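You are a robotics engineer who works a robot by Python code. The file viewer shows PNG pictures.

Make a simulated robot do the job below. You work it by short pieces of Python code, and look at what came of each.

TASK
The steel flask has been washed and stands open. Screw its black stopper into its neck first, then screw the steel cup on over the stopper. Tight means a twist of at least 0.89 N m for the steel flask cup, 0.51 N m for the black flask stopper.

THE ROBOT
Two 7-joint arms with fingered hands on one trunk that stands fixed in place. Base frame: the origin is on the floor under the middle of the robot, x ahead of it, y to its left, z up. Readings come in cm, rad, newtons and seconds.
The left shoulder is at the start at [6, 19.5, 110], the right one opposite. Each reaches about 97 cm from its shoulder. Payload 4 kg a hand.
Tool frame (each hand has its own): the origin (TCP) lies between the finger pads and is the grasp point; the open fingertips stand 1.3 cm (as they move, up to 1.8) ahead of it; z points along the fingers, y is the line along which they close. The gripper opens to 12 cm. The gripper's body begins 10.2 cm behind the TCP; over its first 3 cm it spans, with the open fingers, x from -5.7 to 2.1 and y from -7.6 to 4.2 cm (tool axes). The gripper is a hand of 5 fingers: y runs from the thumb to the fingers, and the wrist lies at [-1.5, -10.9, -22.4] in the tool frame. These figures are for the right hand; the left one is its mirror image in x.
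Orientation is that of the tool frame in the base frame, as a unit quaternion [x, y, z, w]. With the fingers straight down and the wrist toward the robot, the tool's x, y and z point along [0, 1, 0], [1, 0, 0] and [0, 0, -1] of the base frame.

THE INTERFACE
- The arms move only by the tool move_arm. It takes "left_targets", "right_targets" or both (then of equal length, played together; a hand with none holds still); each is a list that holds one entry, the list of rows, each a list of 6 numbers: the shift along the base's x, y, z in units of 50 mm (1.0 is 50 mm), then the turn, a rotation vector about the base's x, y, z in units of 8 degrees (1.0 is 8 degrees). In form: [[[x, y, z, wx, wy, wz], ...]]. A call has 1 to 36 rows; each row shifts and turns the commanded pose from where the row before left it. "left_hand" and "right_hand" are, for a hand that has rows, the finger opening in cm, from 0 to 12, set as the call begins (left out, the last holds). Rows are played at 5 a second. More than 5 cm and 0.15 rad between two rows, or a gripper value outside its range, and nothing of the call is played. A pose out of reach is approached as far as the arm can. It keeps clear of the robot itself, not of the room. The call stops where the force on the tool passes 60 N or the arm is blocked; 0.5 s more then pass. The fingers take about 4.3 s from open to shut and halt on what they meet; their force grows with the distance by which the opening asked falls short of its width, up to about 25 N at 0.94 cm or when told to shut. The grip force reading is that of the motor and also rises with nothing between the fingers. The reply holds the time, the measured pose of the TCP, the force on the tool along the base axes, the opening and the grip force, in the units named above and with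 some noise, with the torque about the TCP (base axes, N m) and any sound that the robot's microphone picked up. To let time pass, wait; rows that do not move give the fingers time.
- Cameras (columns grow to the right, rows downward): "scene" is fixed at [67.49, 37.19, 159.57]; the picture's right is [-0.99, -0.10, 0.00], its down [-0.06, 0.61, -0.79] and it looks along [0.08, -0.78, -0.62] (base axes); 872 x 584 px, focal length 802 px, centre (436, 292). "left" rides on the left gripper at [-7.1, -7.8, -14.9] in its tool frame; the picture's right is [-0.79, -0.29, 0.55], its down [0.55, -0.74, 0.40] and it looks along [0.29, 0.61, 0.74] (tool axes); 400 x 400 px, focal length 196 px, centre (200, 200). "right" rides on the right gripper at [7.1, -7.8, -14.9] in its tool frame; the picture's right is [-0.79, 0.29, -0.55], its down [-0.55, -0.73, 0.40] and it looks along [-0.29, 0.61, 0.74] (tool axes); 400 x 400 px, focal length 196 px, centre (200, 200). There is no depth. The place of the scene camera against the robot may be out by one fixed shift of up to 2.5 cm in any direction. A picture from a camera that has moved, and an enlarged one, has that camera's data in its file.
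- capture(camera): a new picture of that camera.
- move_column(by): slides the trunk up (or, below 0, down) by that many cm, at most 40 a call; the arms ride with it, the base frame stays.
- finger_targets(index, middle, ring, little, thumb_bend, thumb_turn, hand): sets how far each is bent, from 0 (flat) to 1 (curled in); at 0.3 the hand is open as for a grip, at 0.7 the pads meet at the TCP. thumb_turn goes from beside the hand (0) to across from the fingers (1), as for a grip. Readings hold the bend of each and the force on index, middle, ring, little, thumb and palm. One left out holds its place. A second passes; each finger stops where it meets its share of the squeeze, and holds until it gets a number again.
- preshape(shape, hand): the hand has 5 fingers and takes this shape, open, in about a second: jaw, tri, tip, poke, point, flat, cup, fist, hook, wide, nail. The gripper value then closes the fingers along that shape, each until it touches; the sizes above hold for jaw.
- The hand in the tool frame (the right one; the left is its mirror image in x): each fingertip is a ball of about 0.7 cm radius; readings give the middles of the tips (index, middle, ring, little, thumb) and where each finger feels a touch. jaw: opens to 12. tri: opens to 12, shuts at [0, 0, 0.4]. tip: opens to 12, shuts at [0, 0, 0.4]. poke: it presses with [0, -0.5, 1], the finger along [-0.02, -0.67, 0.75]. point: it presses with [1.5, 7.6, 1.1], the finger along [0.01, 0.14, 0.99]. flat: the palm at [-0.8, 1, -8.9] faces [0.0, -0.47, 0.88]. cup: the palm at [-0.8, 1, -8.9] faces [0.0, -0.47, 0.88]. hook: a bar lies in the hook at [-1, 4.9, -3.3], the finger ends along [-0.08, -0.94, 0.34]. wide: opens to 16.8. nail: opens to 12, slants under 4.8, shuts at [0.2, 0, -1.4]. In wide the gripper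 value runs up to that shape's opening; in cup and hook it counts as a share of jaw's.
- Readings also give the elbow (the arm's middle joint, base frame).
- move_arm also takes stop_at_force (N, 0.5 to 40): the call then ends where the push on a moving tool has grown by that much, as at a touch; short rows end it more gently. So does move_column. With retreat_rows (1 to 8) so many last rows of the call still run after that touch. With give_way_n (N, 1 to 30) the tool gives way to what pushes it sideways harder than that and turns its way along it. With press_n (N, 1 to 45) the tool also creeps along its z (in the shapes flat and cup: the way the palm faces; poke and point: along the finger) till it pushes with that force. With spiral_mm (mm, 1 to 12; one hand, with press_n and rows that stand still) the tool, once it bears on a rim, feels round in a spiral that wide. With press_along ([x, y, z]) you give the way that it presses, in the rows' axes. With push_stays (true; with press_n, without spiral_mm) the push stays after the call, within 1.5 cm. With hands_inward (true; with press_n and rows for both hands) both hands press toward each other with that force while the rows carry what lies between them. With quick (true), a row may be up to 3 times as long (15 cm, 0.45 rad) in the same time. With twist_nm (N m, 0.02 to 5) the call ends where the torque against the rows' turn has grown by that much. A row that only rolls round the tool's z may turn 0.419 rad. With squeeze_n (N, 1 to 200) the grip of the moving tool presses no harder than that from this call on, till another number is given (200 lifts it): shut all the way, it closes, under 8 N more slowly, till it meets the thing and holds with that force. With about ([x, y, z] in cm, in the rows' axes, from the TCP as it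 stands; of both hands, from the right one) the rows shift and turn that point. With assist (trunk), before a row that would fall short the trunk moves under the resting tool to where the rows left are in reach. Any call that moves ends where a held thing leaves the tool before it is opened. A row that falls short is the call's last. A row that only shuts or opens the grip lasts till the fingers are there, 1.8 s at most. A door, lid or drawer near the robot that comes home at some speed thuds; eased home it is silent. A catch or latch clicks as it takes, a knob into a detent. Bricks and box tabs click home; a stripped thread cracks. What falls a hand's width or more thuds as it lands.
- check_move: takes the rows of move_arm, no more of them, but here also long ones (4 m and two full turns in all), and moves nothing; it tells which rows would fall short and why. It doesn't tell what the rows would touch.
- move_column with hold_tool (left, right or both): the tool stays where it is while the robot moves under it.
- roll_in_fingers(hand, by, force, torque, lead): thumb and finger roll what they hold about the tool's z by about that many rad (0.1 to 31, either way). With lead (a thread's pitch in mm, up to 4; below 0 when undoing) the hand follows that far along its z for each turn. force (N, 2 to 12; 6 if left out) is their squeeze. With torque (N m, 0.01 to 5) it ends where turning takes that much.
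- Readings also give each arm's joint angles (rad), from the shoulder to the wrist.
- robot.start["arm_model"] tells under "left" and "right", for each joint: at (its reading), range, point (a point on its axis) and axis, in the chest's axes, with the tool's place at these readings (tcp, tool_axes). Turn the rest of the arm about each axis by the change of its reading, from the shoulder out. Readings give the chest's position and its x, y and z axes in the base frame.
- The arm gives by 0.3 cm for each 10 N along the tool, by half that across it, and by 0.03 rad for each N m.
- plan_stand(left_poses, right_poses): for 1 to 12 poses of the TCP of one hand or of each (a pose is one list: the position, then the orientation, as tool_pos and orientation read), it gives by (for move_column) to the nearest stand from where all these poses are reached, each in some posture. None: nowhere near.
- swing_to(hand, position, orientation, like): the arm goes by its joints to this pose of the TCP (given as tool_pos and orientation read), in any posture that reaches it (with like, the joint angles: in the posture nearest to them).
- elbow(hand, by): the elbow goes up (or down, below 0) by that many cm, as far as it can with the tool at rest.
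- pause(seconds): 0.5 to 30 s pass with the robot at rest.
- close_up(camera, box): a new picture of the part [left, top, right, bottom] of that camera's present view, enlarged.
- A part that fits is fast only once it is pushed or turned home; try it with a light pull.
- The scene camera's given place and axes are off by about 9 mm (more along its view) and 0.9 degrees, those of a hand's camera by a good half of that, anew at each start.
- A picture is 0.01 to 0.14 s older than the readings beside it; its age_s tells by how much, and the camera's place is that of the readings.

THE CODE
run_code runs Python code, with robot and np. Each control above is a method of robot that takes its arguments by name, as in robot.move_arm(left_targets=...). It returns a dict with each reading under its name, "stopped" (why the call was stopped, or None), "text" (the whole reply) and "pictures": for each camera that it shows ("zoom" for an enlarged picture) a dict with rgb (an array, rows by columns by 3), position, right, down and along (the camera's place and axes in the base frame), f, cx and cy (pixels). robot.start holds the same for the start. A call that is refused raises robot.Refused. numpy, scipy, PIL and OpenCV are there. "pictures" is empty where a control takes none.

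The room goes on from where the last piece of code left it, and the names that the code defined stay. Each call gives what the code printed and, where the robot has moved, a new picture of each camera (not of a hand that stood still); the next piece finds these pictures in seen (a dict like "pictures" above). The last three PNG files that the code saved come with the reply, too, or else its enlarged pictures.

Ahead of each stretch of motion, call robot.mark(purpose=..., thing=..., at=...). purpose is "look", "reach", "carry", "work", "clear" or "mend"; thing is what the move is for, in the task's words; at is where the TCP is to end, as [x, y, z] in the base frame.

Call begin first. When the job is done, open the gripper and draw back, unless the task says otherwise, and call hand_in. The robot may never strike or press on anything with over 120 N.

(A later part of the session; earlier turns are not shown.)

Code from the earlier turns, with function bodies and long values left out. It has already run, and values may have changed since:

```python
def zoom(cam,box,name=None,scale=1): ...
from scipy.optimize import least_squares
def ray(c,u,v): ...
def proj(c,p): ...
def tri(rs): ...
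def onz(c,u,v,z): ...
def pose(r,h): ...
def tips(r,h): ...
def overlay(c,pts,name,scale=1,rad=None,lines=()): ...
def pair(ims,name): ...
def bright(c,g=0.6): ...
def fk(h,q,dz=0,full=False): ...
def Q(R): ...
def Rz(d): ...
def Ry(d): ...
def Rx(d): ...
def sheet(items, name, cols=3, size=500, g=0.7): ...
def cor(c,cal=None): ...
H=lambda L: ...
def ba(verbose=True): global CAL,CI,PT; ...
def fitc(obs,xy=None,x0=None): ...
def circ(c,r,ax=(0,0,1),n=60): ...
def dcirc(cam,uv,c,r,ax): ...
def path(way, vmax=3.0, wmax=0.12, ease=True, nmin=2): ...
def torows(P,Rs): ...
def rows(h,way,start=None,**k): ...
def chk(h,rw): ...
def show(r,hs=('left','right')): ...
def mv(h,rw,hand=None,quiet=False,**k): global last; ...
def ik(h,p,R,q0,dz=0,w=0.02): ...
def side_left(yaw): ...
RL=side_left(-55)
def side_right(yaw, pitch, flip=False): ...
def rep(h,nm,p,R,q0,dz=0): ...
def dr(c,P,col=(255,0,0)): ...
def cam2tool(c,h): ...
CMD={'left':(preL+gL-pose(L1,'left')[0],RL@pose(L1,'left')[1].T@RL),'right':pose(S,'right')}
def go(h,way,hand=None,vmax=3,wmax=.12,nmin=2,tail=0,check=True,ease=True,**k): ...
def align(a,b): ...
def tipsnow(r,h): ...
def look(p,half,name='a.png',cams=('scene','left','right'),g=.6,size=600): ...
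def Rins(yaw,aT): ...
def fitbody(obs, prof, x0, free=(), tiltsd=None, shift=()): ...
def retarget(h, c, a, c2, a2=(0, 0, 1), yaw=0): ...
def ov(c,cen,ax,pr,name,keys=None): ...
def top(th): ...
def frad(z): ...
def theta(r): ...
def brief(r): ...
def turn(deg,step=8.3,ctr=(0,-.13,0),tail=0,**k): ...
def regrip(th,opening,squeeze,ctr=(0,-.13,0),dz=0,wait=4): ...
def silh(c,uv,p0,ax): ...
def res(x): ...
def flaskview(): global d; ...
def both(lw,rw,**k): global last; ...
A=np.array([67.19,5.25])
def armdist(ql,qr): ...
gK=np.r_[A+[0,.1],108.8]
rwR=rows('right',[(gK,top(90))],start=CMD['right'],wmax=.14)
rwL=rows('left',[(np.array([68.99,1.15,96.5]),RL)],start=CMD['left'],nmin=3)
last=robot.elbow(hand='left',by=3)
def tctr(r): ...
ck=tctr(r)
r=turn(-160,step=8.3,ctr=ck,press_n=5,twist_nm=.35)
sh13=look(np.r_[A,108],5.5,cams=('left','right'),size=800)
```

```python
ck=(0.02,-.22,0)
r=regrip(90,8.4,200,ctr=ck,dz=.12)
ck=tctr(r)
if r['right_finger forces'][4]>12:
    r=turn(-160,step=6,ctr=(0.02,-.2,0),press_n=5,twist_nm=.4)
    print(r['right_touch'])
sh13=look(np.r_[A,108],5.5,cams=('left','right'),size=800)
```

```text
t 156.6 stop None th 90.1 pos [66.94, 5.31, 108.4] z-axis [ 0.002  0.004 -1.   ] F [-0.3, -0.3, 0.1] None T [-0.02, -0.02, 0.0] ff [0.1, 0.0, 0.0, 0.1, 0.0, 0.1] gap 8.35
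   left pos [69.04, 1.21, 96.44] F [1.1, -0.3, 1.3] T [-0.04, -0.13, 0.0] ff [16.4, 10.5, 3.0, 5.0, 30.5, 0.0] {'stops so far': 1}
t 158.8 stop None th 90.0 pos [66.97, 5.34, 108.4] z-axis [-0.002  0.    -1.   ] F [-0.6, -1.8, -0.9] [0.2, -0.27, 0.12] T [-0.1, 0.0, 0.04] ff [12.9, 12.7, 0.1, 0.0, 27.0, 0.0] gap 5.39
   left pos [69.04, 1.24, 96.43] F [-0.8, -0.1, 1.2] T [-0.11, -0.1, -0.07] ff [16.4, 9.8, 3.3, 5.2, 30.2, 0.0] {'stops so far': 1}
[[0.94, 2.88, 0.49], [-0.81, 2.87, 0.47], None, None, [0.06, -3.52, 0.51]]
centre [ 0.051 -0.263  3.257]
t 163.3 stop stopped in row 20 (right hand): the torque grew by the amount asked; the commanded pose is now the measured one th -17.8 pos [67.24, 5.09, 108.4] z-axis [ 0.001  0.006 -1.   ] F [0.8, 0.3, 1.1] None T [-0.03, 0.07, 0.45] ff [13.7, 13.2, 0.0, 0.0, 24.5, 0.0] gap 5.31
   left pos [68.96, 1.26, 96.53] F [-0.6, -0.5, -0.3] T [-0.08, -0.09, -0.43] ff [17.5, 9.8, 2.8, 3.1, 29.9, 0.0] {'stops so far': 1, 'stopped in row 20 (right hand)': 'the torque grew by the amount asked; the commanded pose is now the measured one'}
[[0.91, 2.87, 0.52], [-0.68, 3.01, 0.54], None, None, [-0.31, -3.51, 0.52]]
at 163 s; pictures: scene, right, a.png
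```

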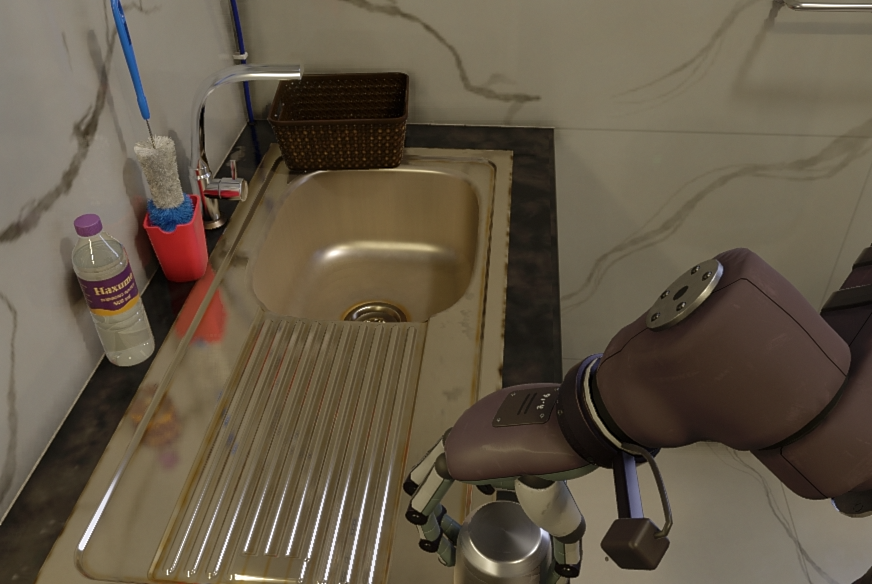

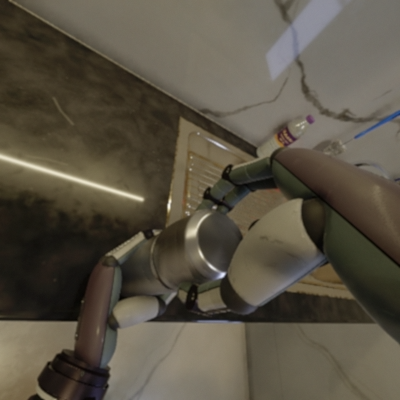

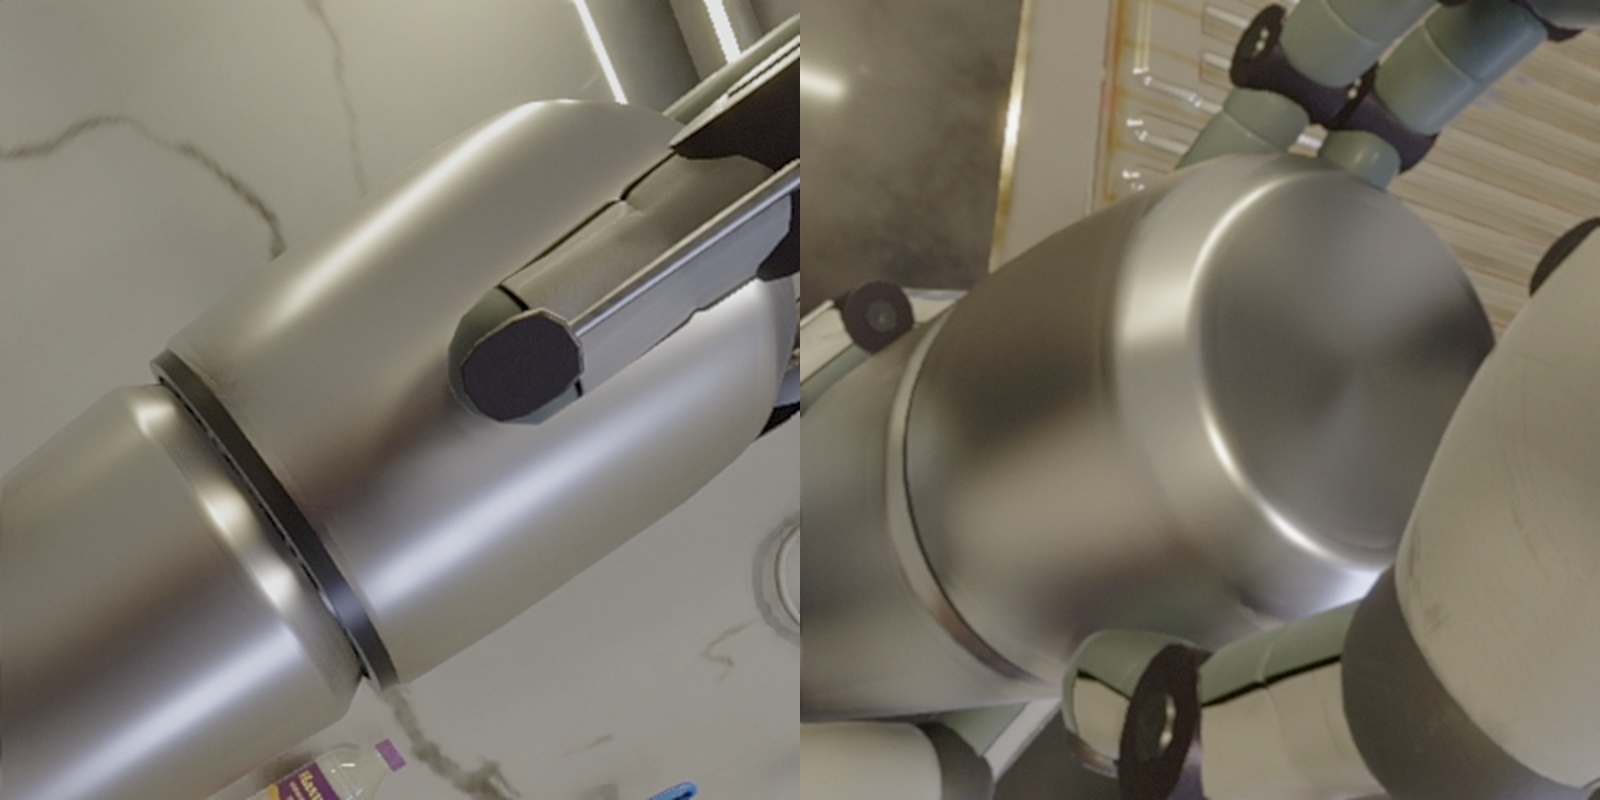

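```python
r=turn(-30,step=1.5,ctr=(0.0,-.25,0),tail=1,twist_nm=.72)
print(r['right_touch'],r['left_touch'])
sh13=look(np.r_[A,108],5.5,cams=('left','right'),size=800)
```

```text
t 170.3 stop stopped in row 21 (right hand): the torque grew by the amount asked; the commanded pose is now the measured one th -43.2 pos [67.27, 5.09, 108.44] z-axis [ 0.     0.009 -1.   ] F [0.7, 1.3, -0.1] None T [0.0, 0.0, 0.93] ff [13.3, 13.8, 0.0, 0.1, 23.9, 0.0] gap 5.18
   left pos [68.79, 0.88, 96.56] F [-0.6, -0.5, 0.3] T [0.02, -0.17, -0.84] ff [16.2, 8.8, 2.7, 2.6, 30.1, 0.0] {'stops so far': 1, 'stopped in row 21 (right hand)': 'the torque grew by the amount asked; the commanded pose is now the measured one'}
[[0.84, 2.84, 0.54], [-0.8, 3.05, 0.47], None, None, [0.11, -3.51, 0.48]] [[-1.02, 3.7, -5.65], [1.22, 3.79, -5.09], [3.18, 3.82, -5.75], [4.3, 3.97, -4.25], [-0.02, -2.68, -3.66]]
at 170 s; pictures: scene, right, a.png
```

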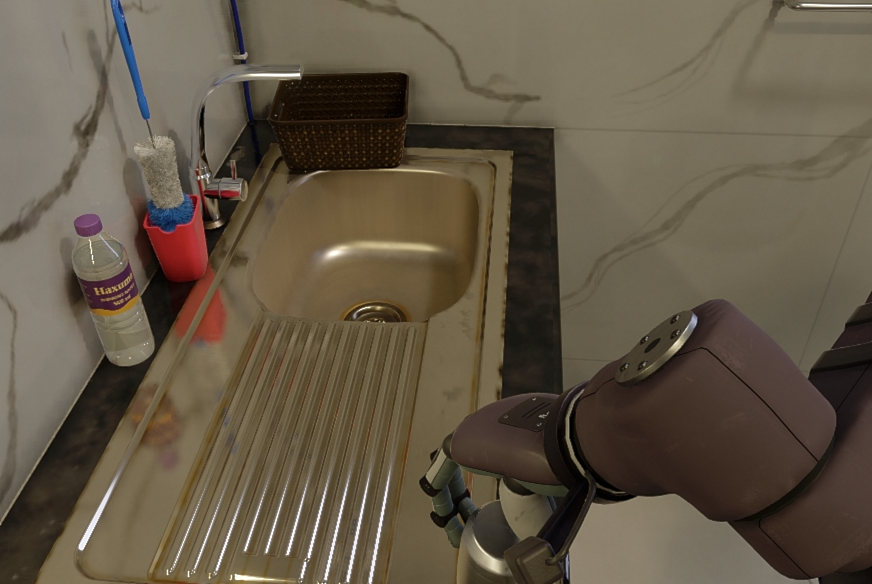

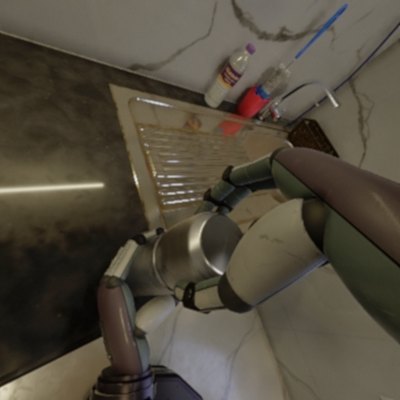

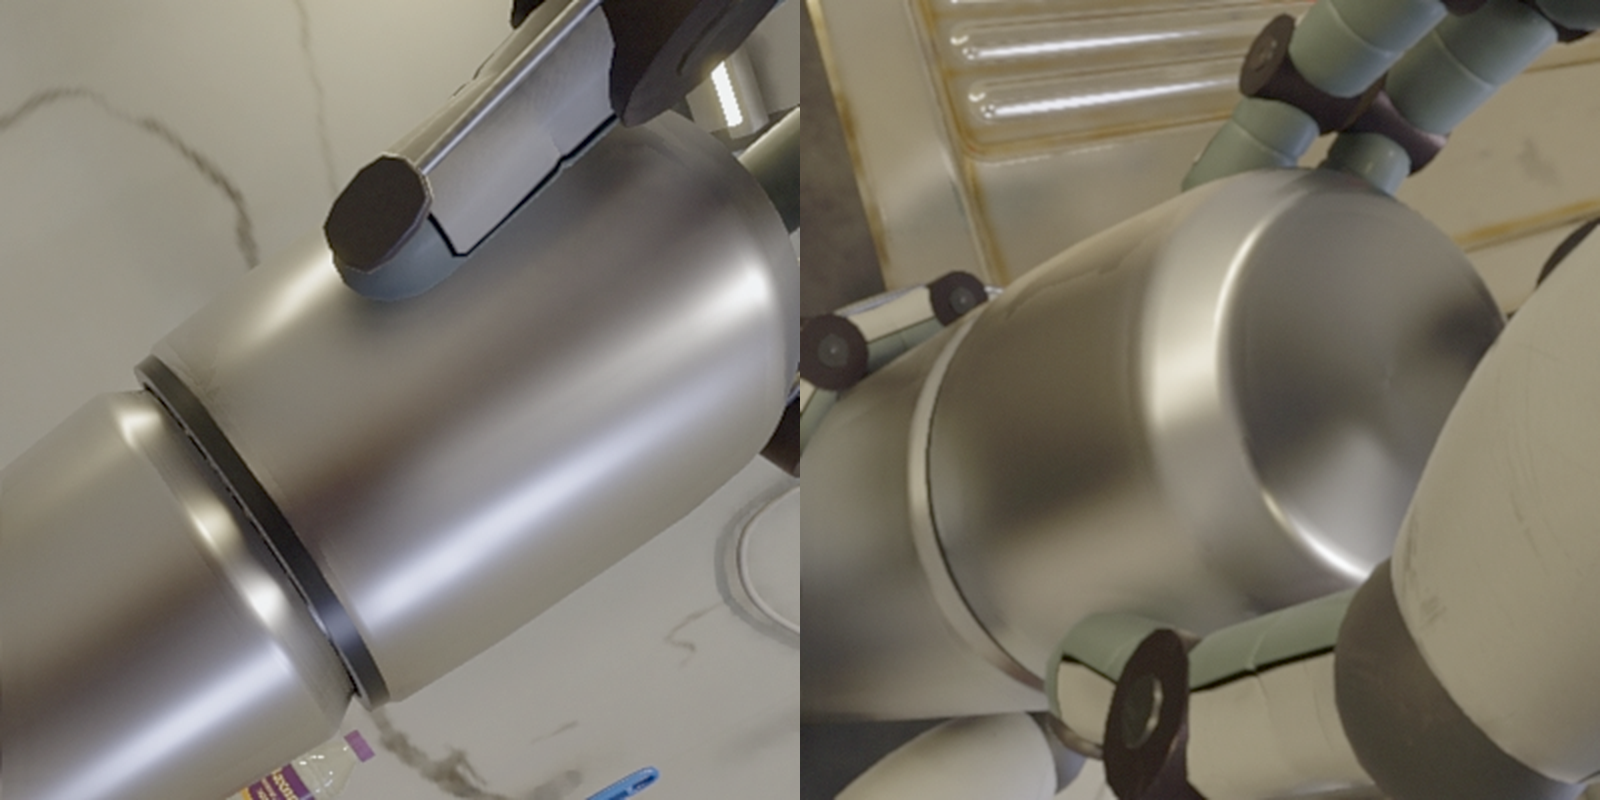

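```python
r=turn(-6,step=1.5,ctr=(0.0,-.25,0),tail=1,twist_nm=.45)
print(r['right_touch'],r['left_touch'],r['left_orientation'])
```

```text
t 171.8 stop None th -48.4 pos [67.21, 5.2, 108.39] z-axis [ 0.004  0.006 -1.   ] F [3.1, 0.8, 0.1] None T [-0.03, -0.06, 1.2] ff [13.3, 16.5, 0.1, 0.1, 25.4, 0.0] gap 5.18
   left pos [68.71, 0.81, 96.56] F [-1.9, -0.7, -0.5] T [-0.01, -0.16, -1.08] ff [15.5, 7.7, 2.8, 3.8, 30.7, 0.0] {'stops so far': 1}
[[0.78, 2.82, 0.46], [-0.73, 3.15, 0.62], None, None, [-0.04, -3.4, 0.62]] [[-0.97, 3.57, -5.71], [1.2, 3.77, -5.2], [3.24, 3.86, -5.61], [4.21, 4.1, -4.2], [-0.04, -2.67, -3.56]] [0.354, 0.61, -0.346, 0.618]
at 172 s; pictures: scene, right
```

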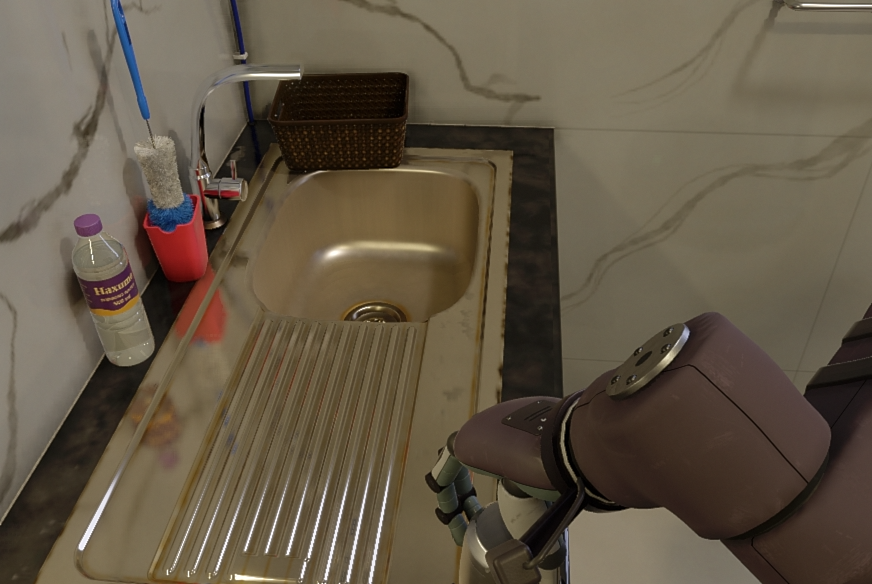

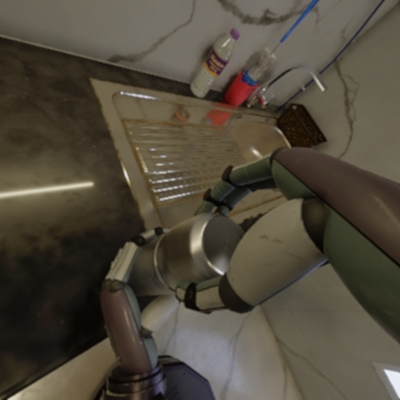

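```python
park=np.array([53,-36,120.])
robot.mark(purpose='clear',thing='steel flask cup',at=[float(v) for v in park])
r=mv('right',[[0.]*6]*4,hand=9,quiet=True);brief(r)
CMD['right']=pose(r,'right');p,R=CMD['right']
r=go('right',[(p+[0,0,6],top(-35)),(p+[-3,-9,10],top(-18)),(park,top(0))],hand=11,vmax=3.5,quiet=True);brief(r)
show(r,('left',))
sh14=sheet([('scene',503,524,60),('left',210,200,175)],'a.png',cols=2,size=850,g=.6)
```

```text
t 173.4 stop None th -50.7 pos [67.04, 5.08, 108.36] z-axis [ 0.001  0.004 -1.   ] F [0.3, 0.2, 0.3] [0.57, 0.45, -0.14] T [-0.01, 0.0, -0.03] ff [0.1, 0.1, 0.1, 0.0, 0.1, 0.0] gap 9.04
   left pos [68.93, 1.04, 96.62] F [0.6, 0.3, 0.1] T [-0.09, -0.08, -0.01] ff [19.8, 9.5, 1.8, 2.6, 33.8, 0.0] {'stops so far': 1}
t 178.1 stop None th -0.2 pos [53.18, -35.99, 119.93] z-axis [-0.003  0.008 -1.   ] F [-0.3, 0.7, 0.4] None T [-0.01, -0.06, 0.02] ff [0.0, 0.1, 0.0, 0.0, 0.0, 0.0] gap 10.71
   left pos [68.91, 0.85, 96.58] F [0.0, 0.1, -0.2] T [-0.12, -0.04, -0.01] ff [18.4, 9.1, 4.9, 2.8, 33.8, 0.0] {'stops so far': 1}
t 178.1 stopped None [] chest [0.16, -0.09, 109.91]
  left_tool_pos [68.91, 0.85, 96.58]
  left_orientation [0.342, 0.617, -0.338, 0.623]
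  left_wrist_force [0.0, 0.1, -0.2]
  left_ft_torque [-0.12, -0.04, -0.01]
  left_finger_gap 2.26
  left_grip_force 24.8
  left_shape jaw
  left_bend [0.63, 0.71, 0.7, 0.56, 0.62, 1.0]
  left_finger forces [18.4, 9.1, 4.9, 2.8, 33.8, 0.0]
  left_fingertips [[-0.58, 1.86, 0.25], [1.09, 0.55, 0.22], [2.72, 1.07, -0.34], [4.36, 3.04, -1.51], [0.04, -1.37, 0.1]]
  left_touch [[-0.98, 3.61, -5.64], [1.11, 3.76, -5.13], [3.19, 3.38, -2.82], [4.46, 3.86, -4.27], [-0.05, -2.6, -3.68]]
  left_joint angles [-0.426, 1.005, -0.298, 2.037, -0.105, -1.365, 1.499]
  left_elbow [35.36, 13.61, 129.13]
at 178 s; pictures: scene, right, a.png
```

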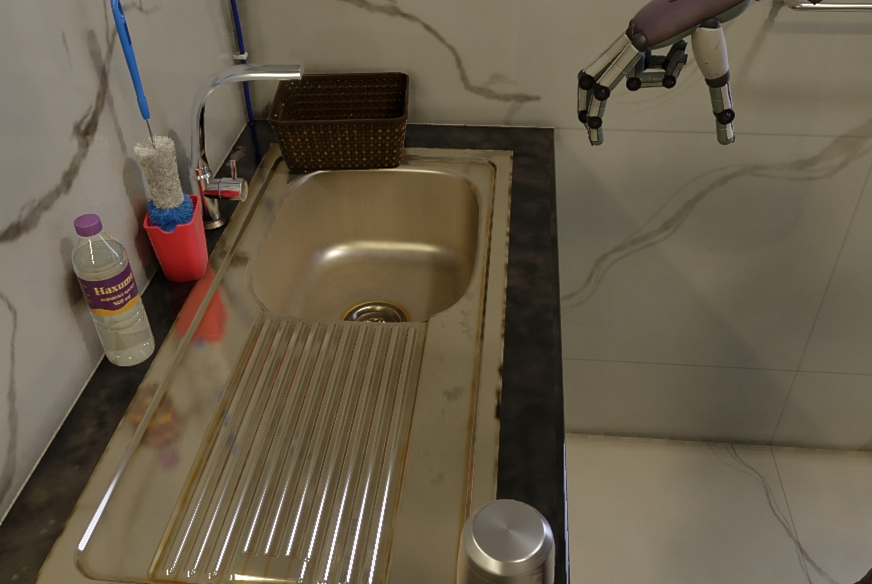

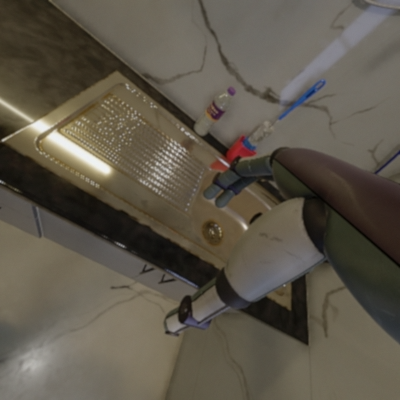

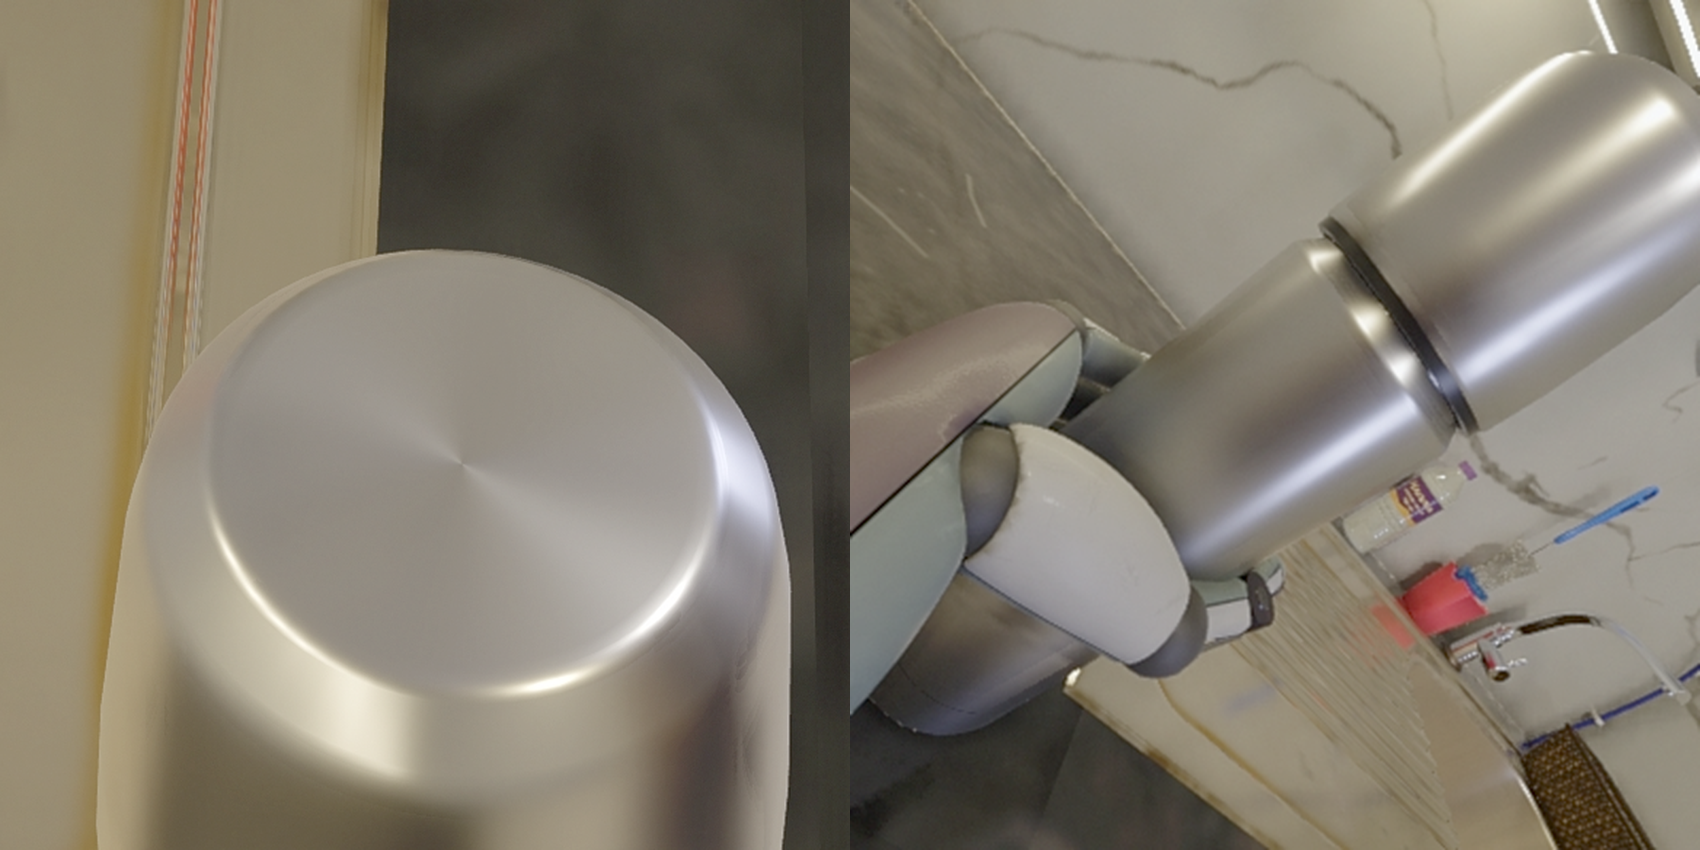

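```python
tp_=onz(cor(sh14[0]),463,464,111.1);print(tp_)
sil=[(sh14[1],[(1295,245),(1230,291),(1150,353),(1090,408),(1448,443),(1380,484),(1300,534),(1050,690)])]
def res(x):
    ax=np.r_[x[2:4],1];p0=np.r_[x[:2],96.6]
    return [silh(c,uv,p0,ax/np.linalg.norm(ax))-3.41 for c,L in sil for uv in L]+list((p0+ax*14.5-tp_)[:2])
s=least_squares(res,[67,5,0,0]);print(s.x,s.fun)
CMD['left']=pose(last,'left');p,R=CMD['left']
fx=np.r_[s.x[:2],96.6];fax=np.r_[s.x[2:]*0.5,1]
for dest in ([83.2,-24.0],[82.7,-23.6],[82.3,-23.2]):
    pE,RE=retarget('left',fx,fax,np.r_[dest,96.6-0.72],yaw=0)
    dv=pE-p
    way=[(p+[0,0,1.3],R),(p+dv*.12+[0,0,2.6],R),(p+dv*.85+[0,0,2.8],RE),(pE+[0,0,.7],RE)]
    t=robot.check_move(left_targets=[rows('left',way,start=CMD['left'],vmax=2.8)+[[0,0,-.25,0,0,0]]])['text'];print(dest,t[:150],np.linalg.norm(pE+RE@[1.5,-10.9,-22.4]-[6.1,19.4,110]))
    if t.startswith('every') and np.linalg.norm(pE+RE@[1.5,-10.9,-22.4]-[6.1,19.4,110])<68.8:break
robot.mark(purpose='carry',thing='steel flask',at=[float(v) for v in pE])
r=go('left',way,vmax=2.8,quiet=True,tail=1);print(r['left_tool_pos'],r['left_wrist_force'])
r=go('left',[(pE-[0,0,.6],RE)],vmax=.17,ease=False,stop_at_force=4)
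sh15=sheet([('scene',365,360,130),('right',145,130,60)],'a.png',cols=2,size=850,g=.65)
```

```text
[ 66.799   4.811 111.1  ]
[66.908  5.284  0.001 -0.019] [-0.054  0.053  0.082 -0.087 -0.159 -0.144 -0.084  0.145  0.125  0.202]
[83.2, -24.0] every row is in reach
left fingertips at the last pose, as now bent (base frame): [[86.9, -27.6, 96.0], [85.8, -28.2, 94.3], [85.9, -27.5, 92.7], [87. 69.40562592093885
[82.7, -23.6] every row is in reach
left fingertips at the last pose, as now bent (base frame): [[86.4, -27.2, 96.0], [85.3, -27.8, 94.3], [85.4, -27.0, 92.7], [86. 68.78814288449351
[84.6, -27.88, 96.6] [-0.8, 0.9, -3.0]
t 184.7 stopped stopped in row 7 (left hand): the force on the tool changed by as much as was asked; the commanded pose now lies on the row's line, as far along as the tool got [] chest [0.17, -0.12, 109.97]
  left_tool_pos [84.72, -27.86, 95.97]
  left_orientation [0.343, 0.617, -0.339, 0.623]
  left_wrist_force [0.4, 0.7, -0.3]
  left_ft_torque [-0.06, -0.01, -0.02]
  left_finger_gap 2.22
  left_grip_force 25.4
  left_shape jaw
  left_bend [0.63, 0.7, 0.7, 0.57, 0.62, 1.0]
  left_finger forces [18.6, 8.6, 2.5, 3.1, 32.5, 0.0]
  left_fingertips [[-0.58, 1.86, 0.25], [1.05, 0.76, 0.34], [2.72, 1.07, -0.34], [4.21, 3.1, -1.53], [-0.08, -1.37, 0.03]]
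  left_touch [[-1.03, 3.64, -5.6], [1.07, 3.81, -5.08], [3.3, 3.84, -5.65], [4.24, 4.03, -4.14], [-0.05, -2.67, -3.72]]
  left_joint angles [-0.562, 1.6, -0.077, 0.684, 0.368, -0.618, 1.038]
  left_elbow [35.67, 0.6, 111.75]
  left joints allow a turn about the tool's z of [0.524, -0.524]
at 185 s; pictures: scene, left, a.png
```

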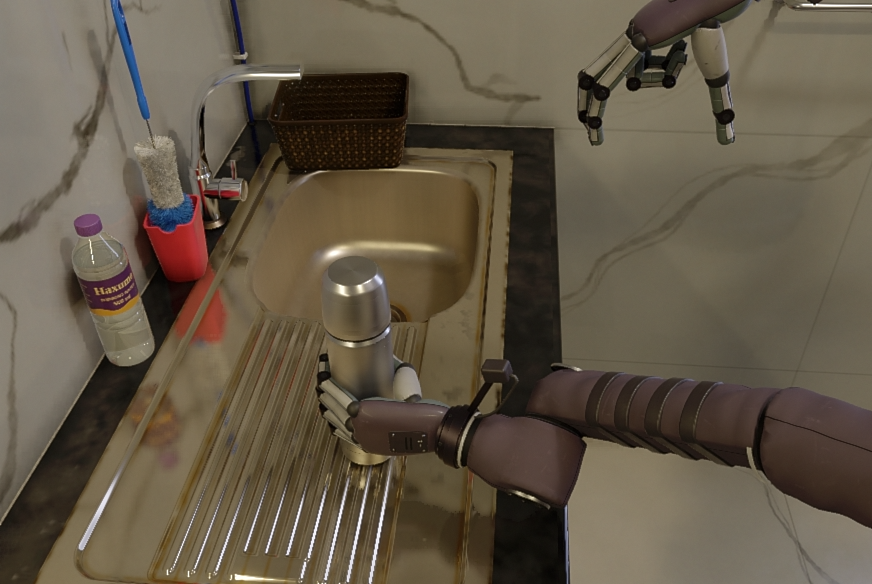

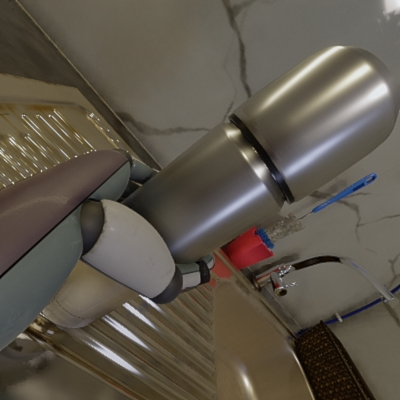

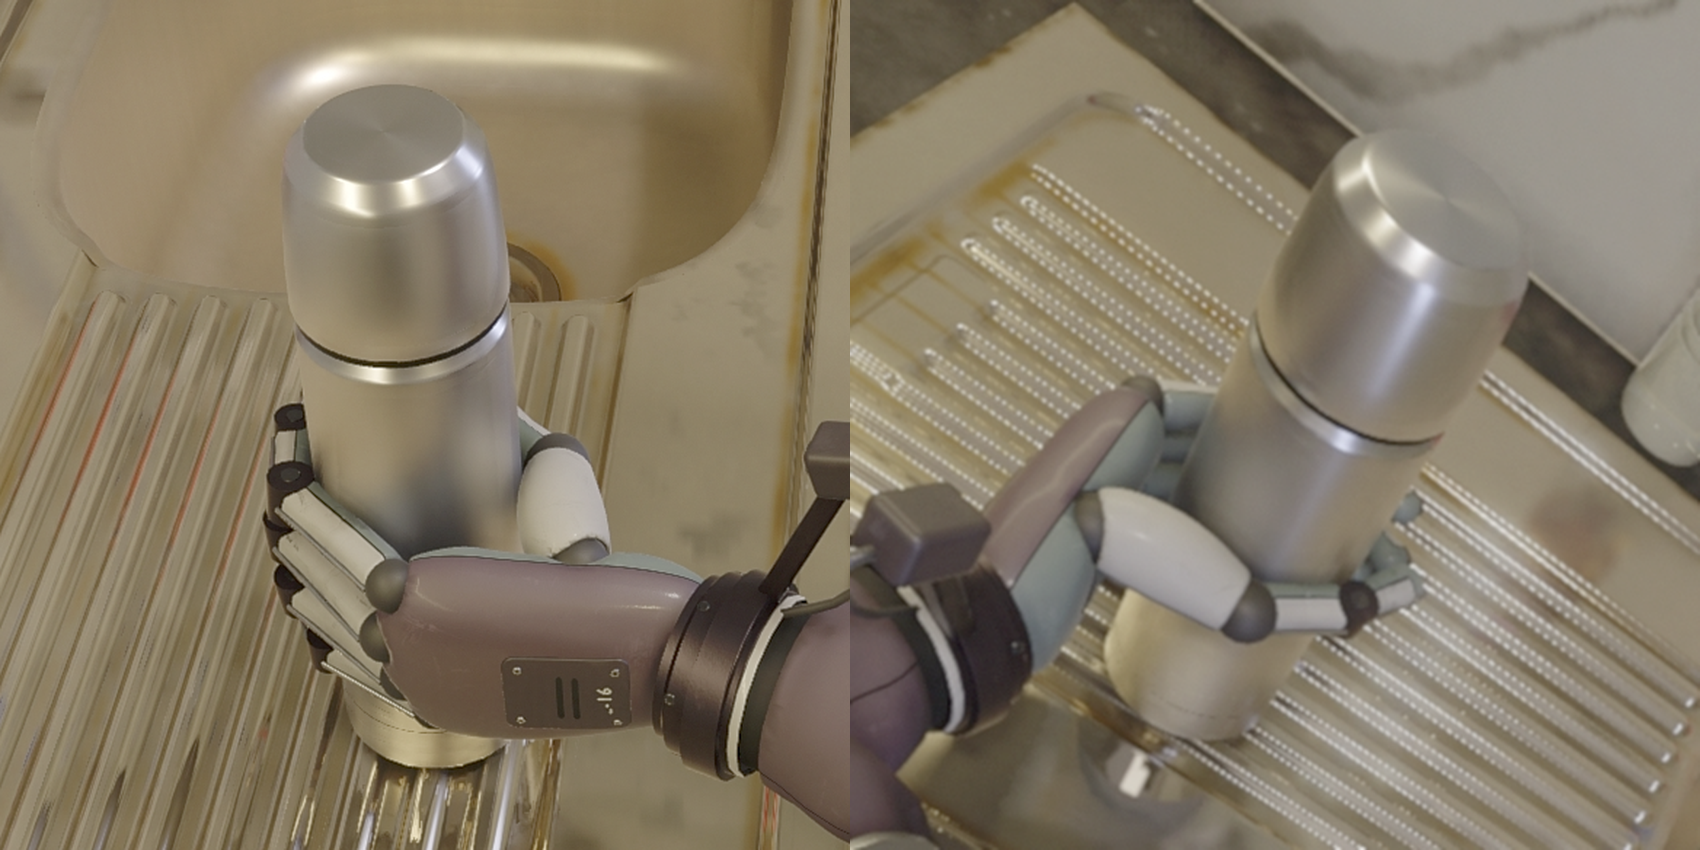

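```python
p,R=pose(last,'left')
end=p-R[:,2]*24+[-4,0,7]
robot.mark(purpose='clear',thing='steel flask',at=[float(v) for v in end])
r=mv('left',[[0.]*6]*4,hand=11,quiet=True);print(r['left_finger_gap'],r['left_finger forces'],r['left_fingertips'])
if r['left_finger_gap']<9:
    r=mv('left',[[0.]*6]*2,quiet=True);print(r['left_finger_gap'])
if max(r['left_finger forces'])<.6 and r['left_finger_gap']>=9:
    CMD['left']=pose(r,'left')
    r=go('left',[(p-R[:,2]*5+R[:,1]*.3+[0,0,.3],R),(p-R[:,2]*11+R[:,1]*.3+[0,0,1.5],R),(end,R)],vmax=2.5,quiet=True);print(r['stopped'],r['left_tool_pos'])
sh16=sheet([('scene',362,360,125),('right',145,130,55)],'a.png',cols=2,size=850,g=.7)
```

```text
10.87 [0.0, 0.0, 0.0, 0.6, 0.1, 0.0] [[-0.58, 6.2, 0.48], [1.09, 6.19, 0.51], [2.65, 6.15, 0.07], [4.36, 6.55, -1.66], [0.02, -6.33, 0.29]]
at 187 s; pictures: scene, left, a.png
```

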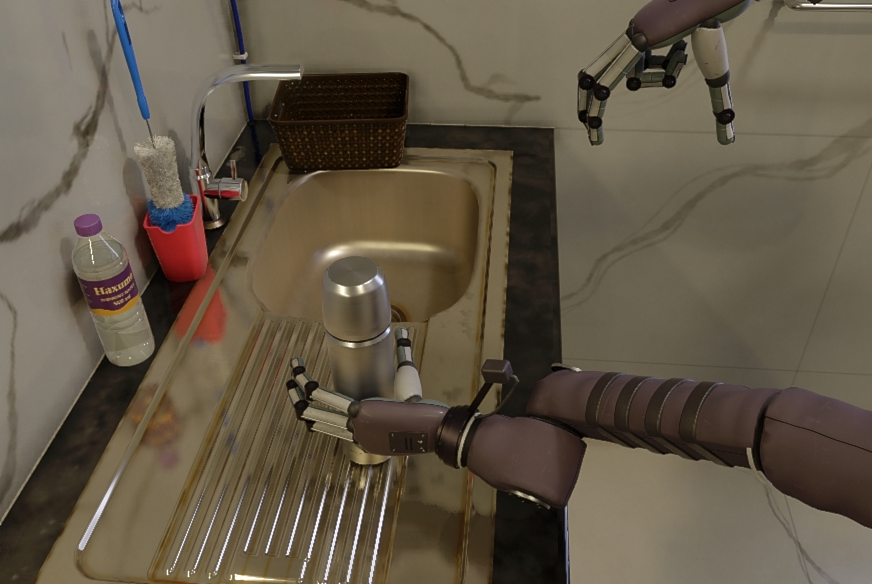

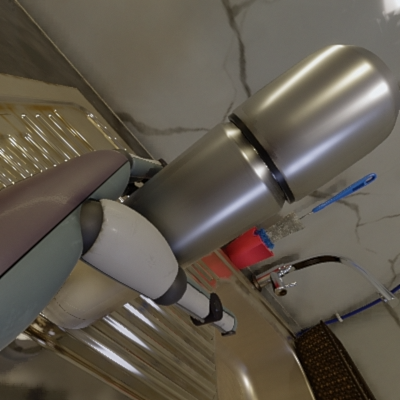

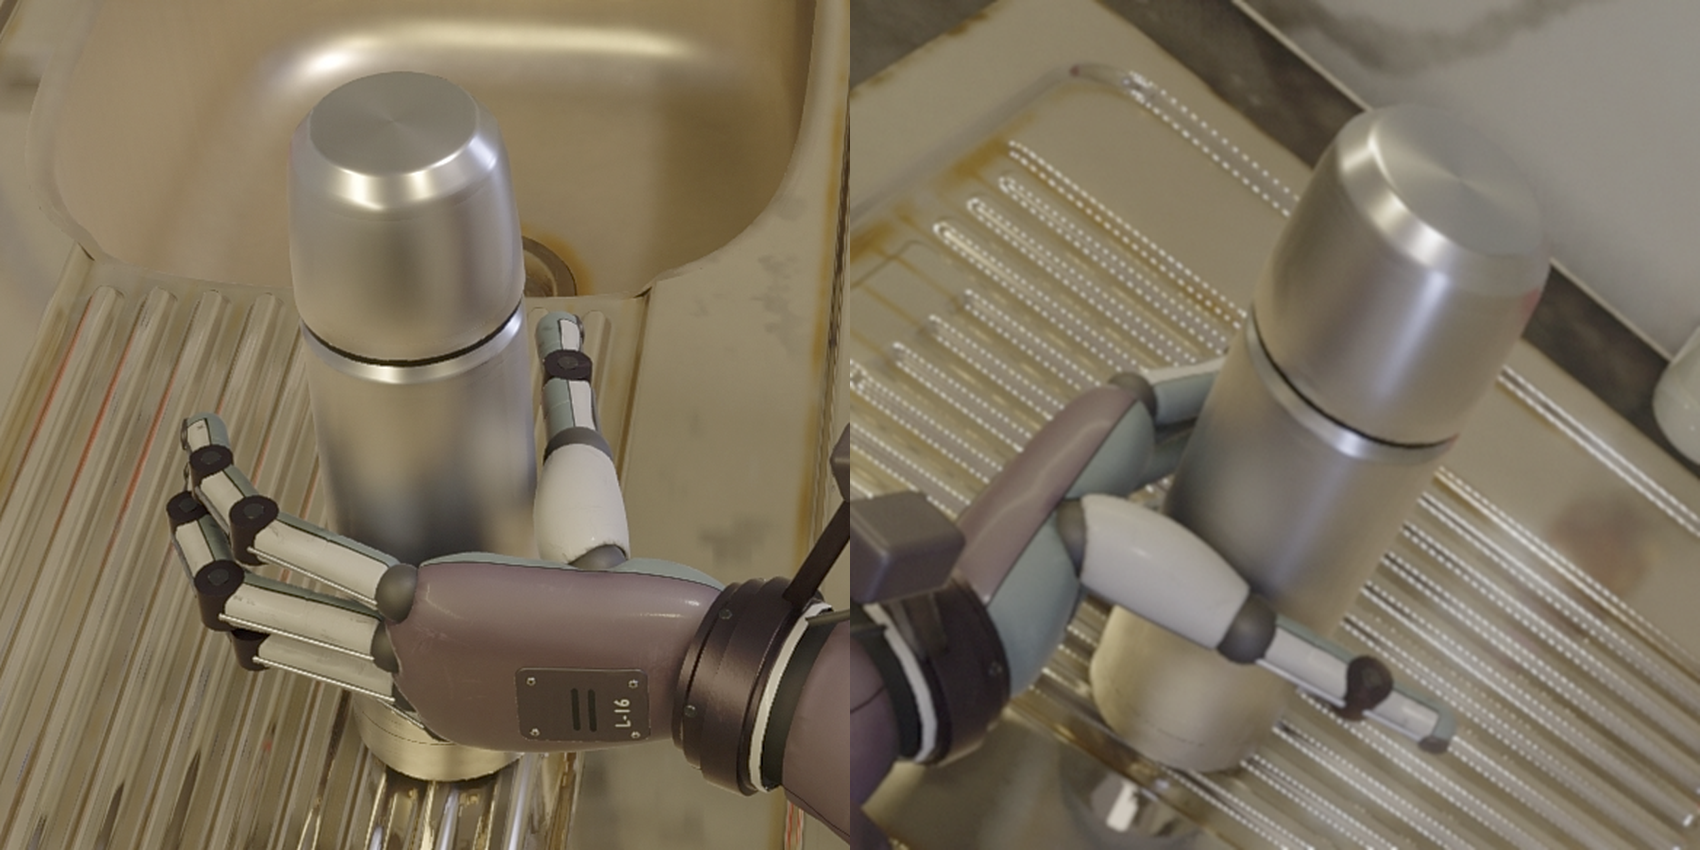

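```python
print(last.get('left_touch'))
CMD['left']=pose(last,'left')
r=go('left',[(p-R[:,2]*5+R[:,1]*.4+[0,0,.3],R),(p-R[:,2]*11+R[:,1]*.4+[0,0,1.5],R),(end,R)],vmax=2.2,quiet=True,tail=1);print(r['stopped'],r['left_tool_pos'],r['left_finger forces'])
print([l for l in r['text'].split('\n') if not l.startswith(('left','right'))])
sh16=sheet([('scene',362,360,125),('right',145,130,55)],'a.png',cols=2,size=850,g=.7)
print(onz(cor(sh16[0]),394,121,110.45))
```

```text
[None, None, None, [4.64, 3.6, -5.97], None]
None [67.81, -7.74, 102.78] [0.1, 0.1, 0.1, 0.1, 0.1, 0.0]
['t: 190.2', 'trunk travel left (down, up): [-52.2, 6.8]', 'chest position: [0.17, -0.11, 109.95]', 'chest axes: [[1.0, 0.0, -0.0017], [0.0, 1.0, 0.001], [0.0017, -0.001, 1.0]]', 'stops so far: 1']
[ 82.699 -24.066 110.45 ]
at 190 s; pictures: scene, left, a.png
```

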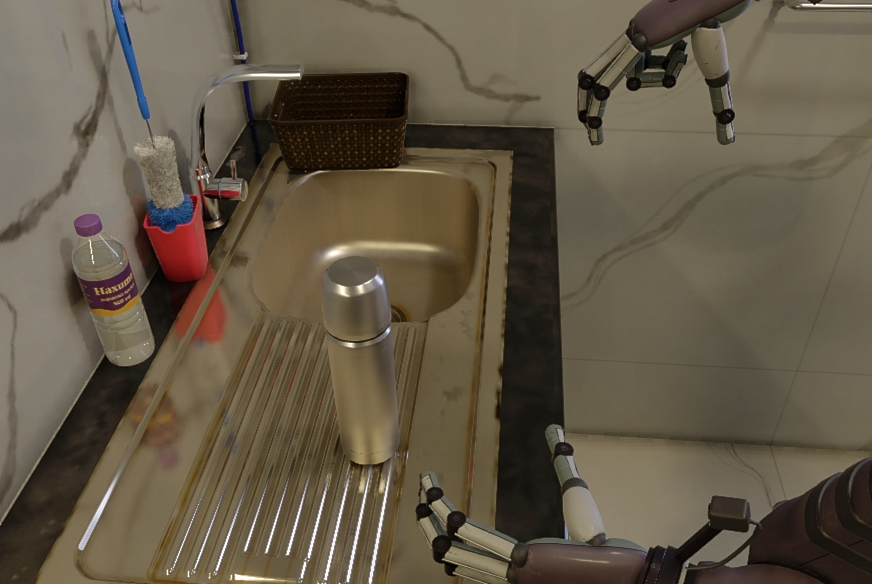

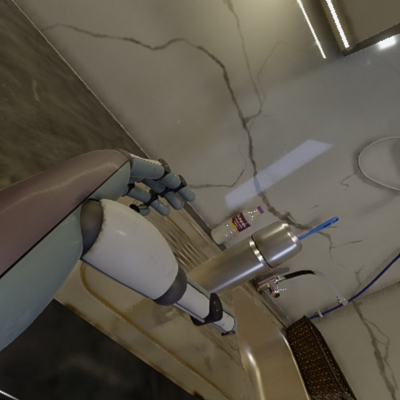

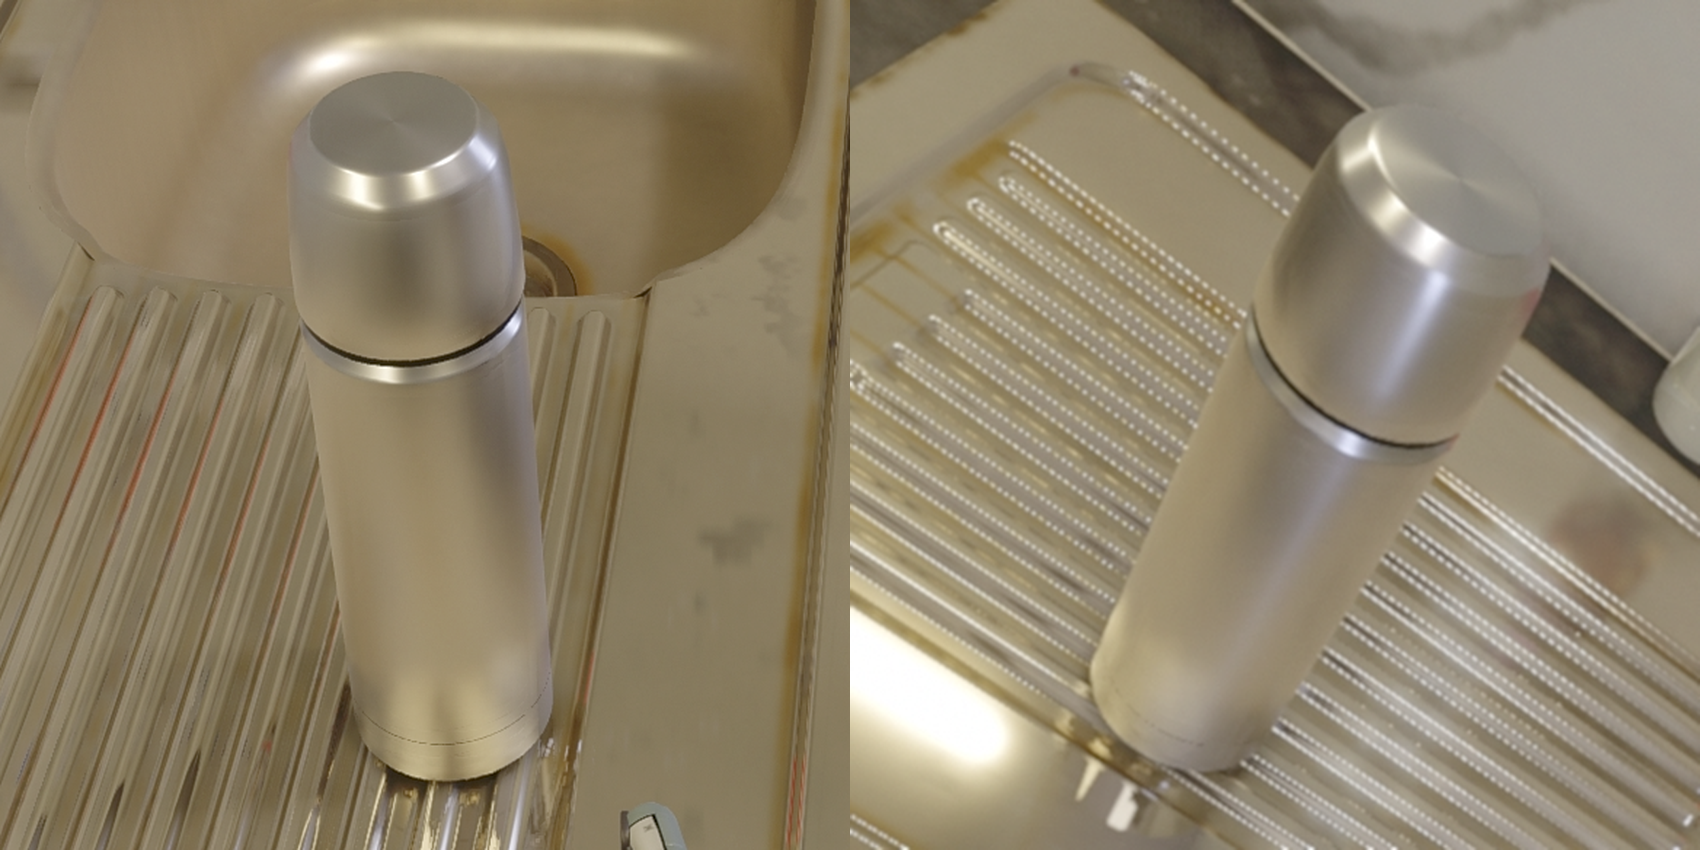

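Request:
hand_in()

```text
Handed in.
```

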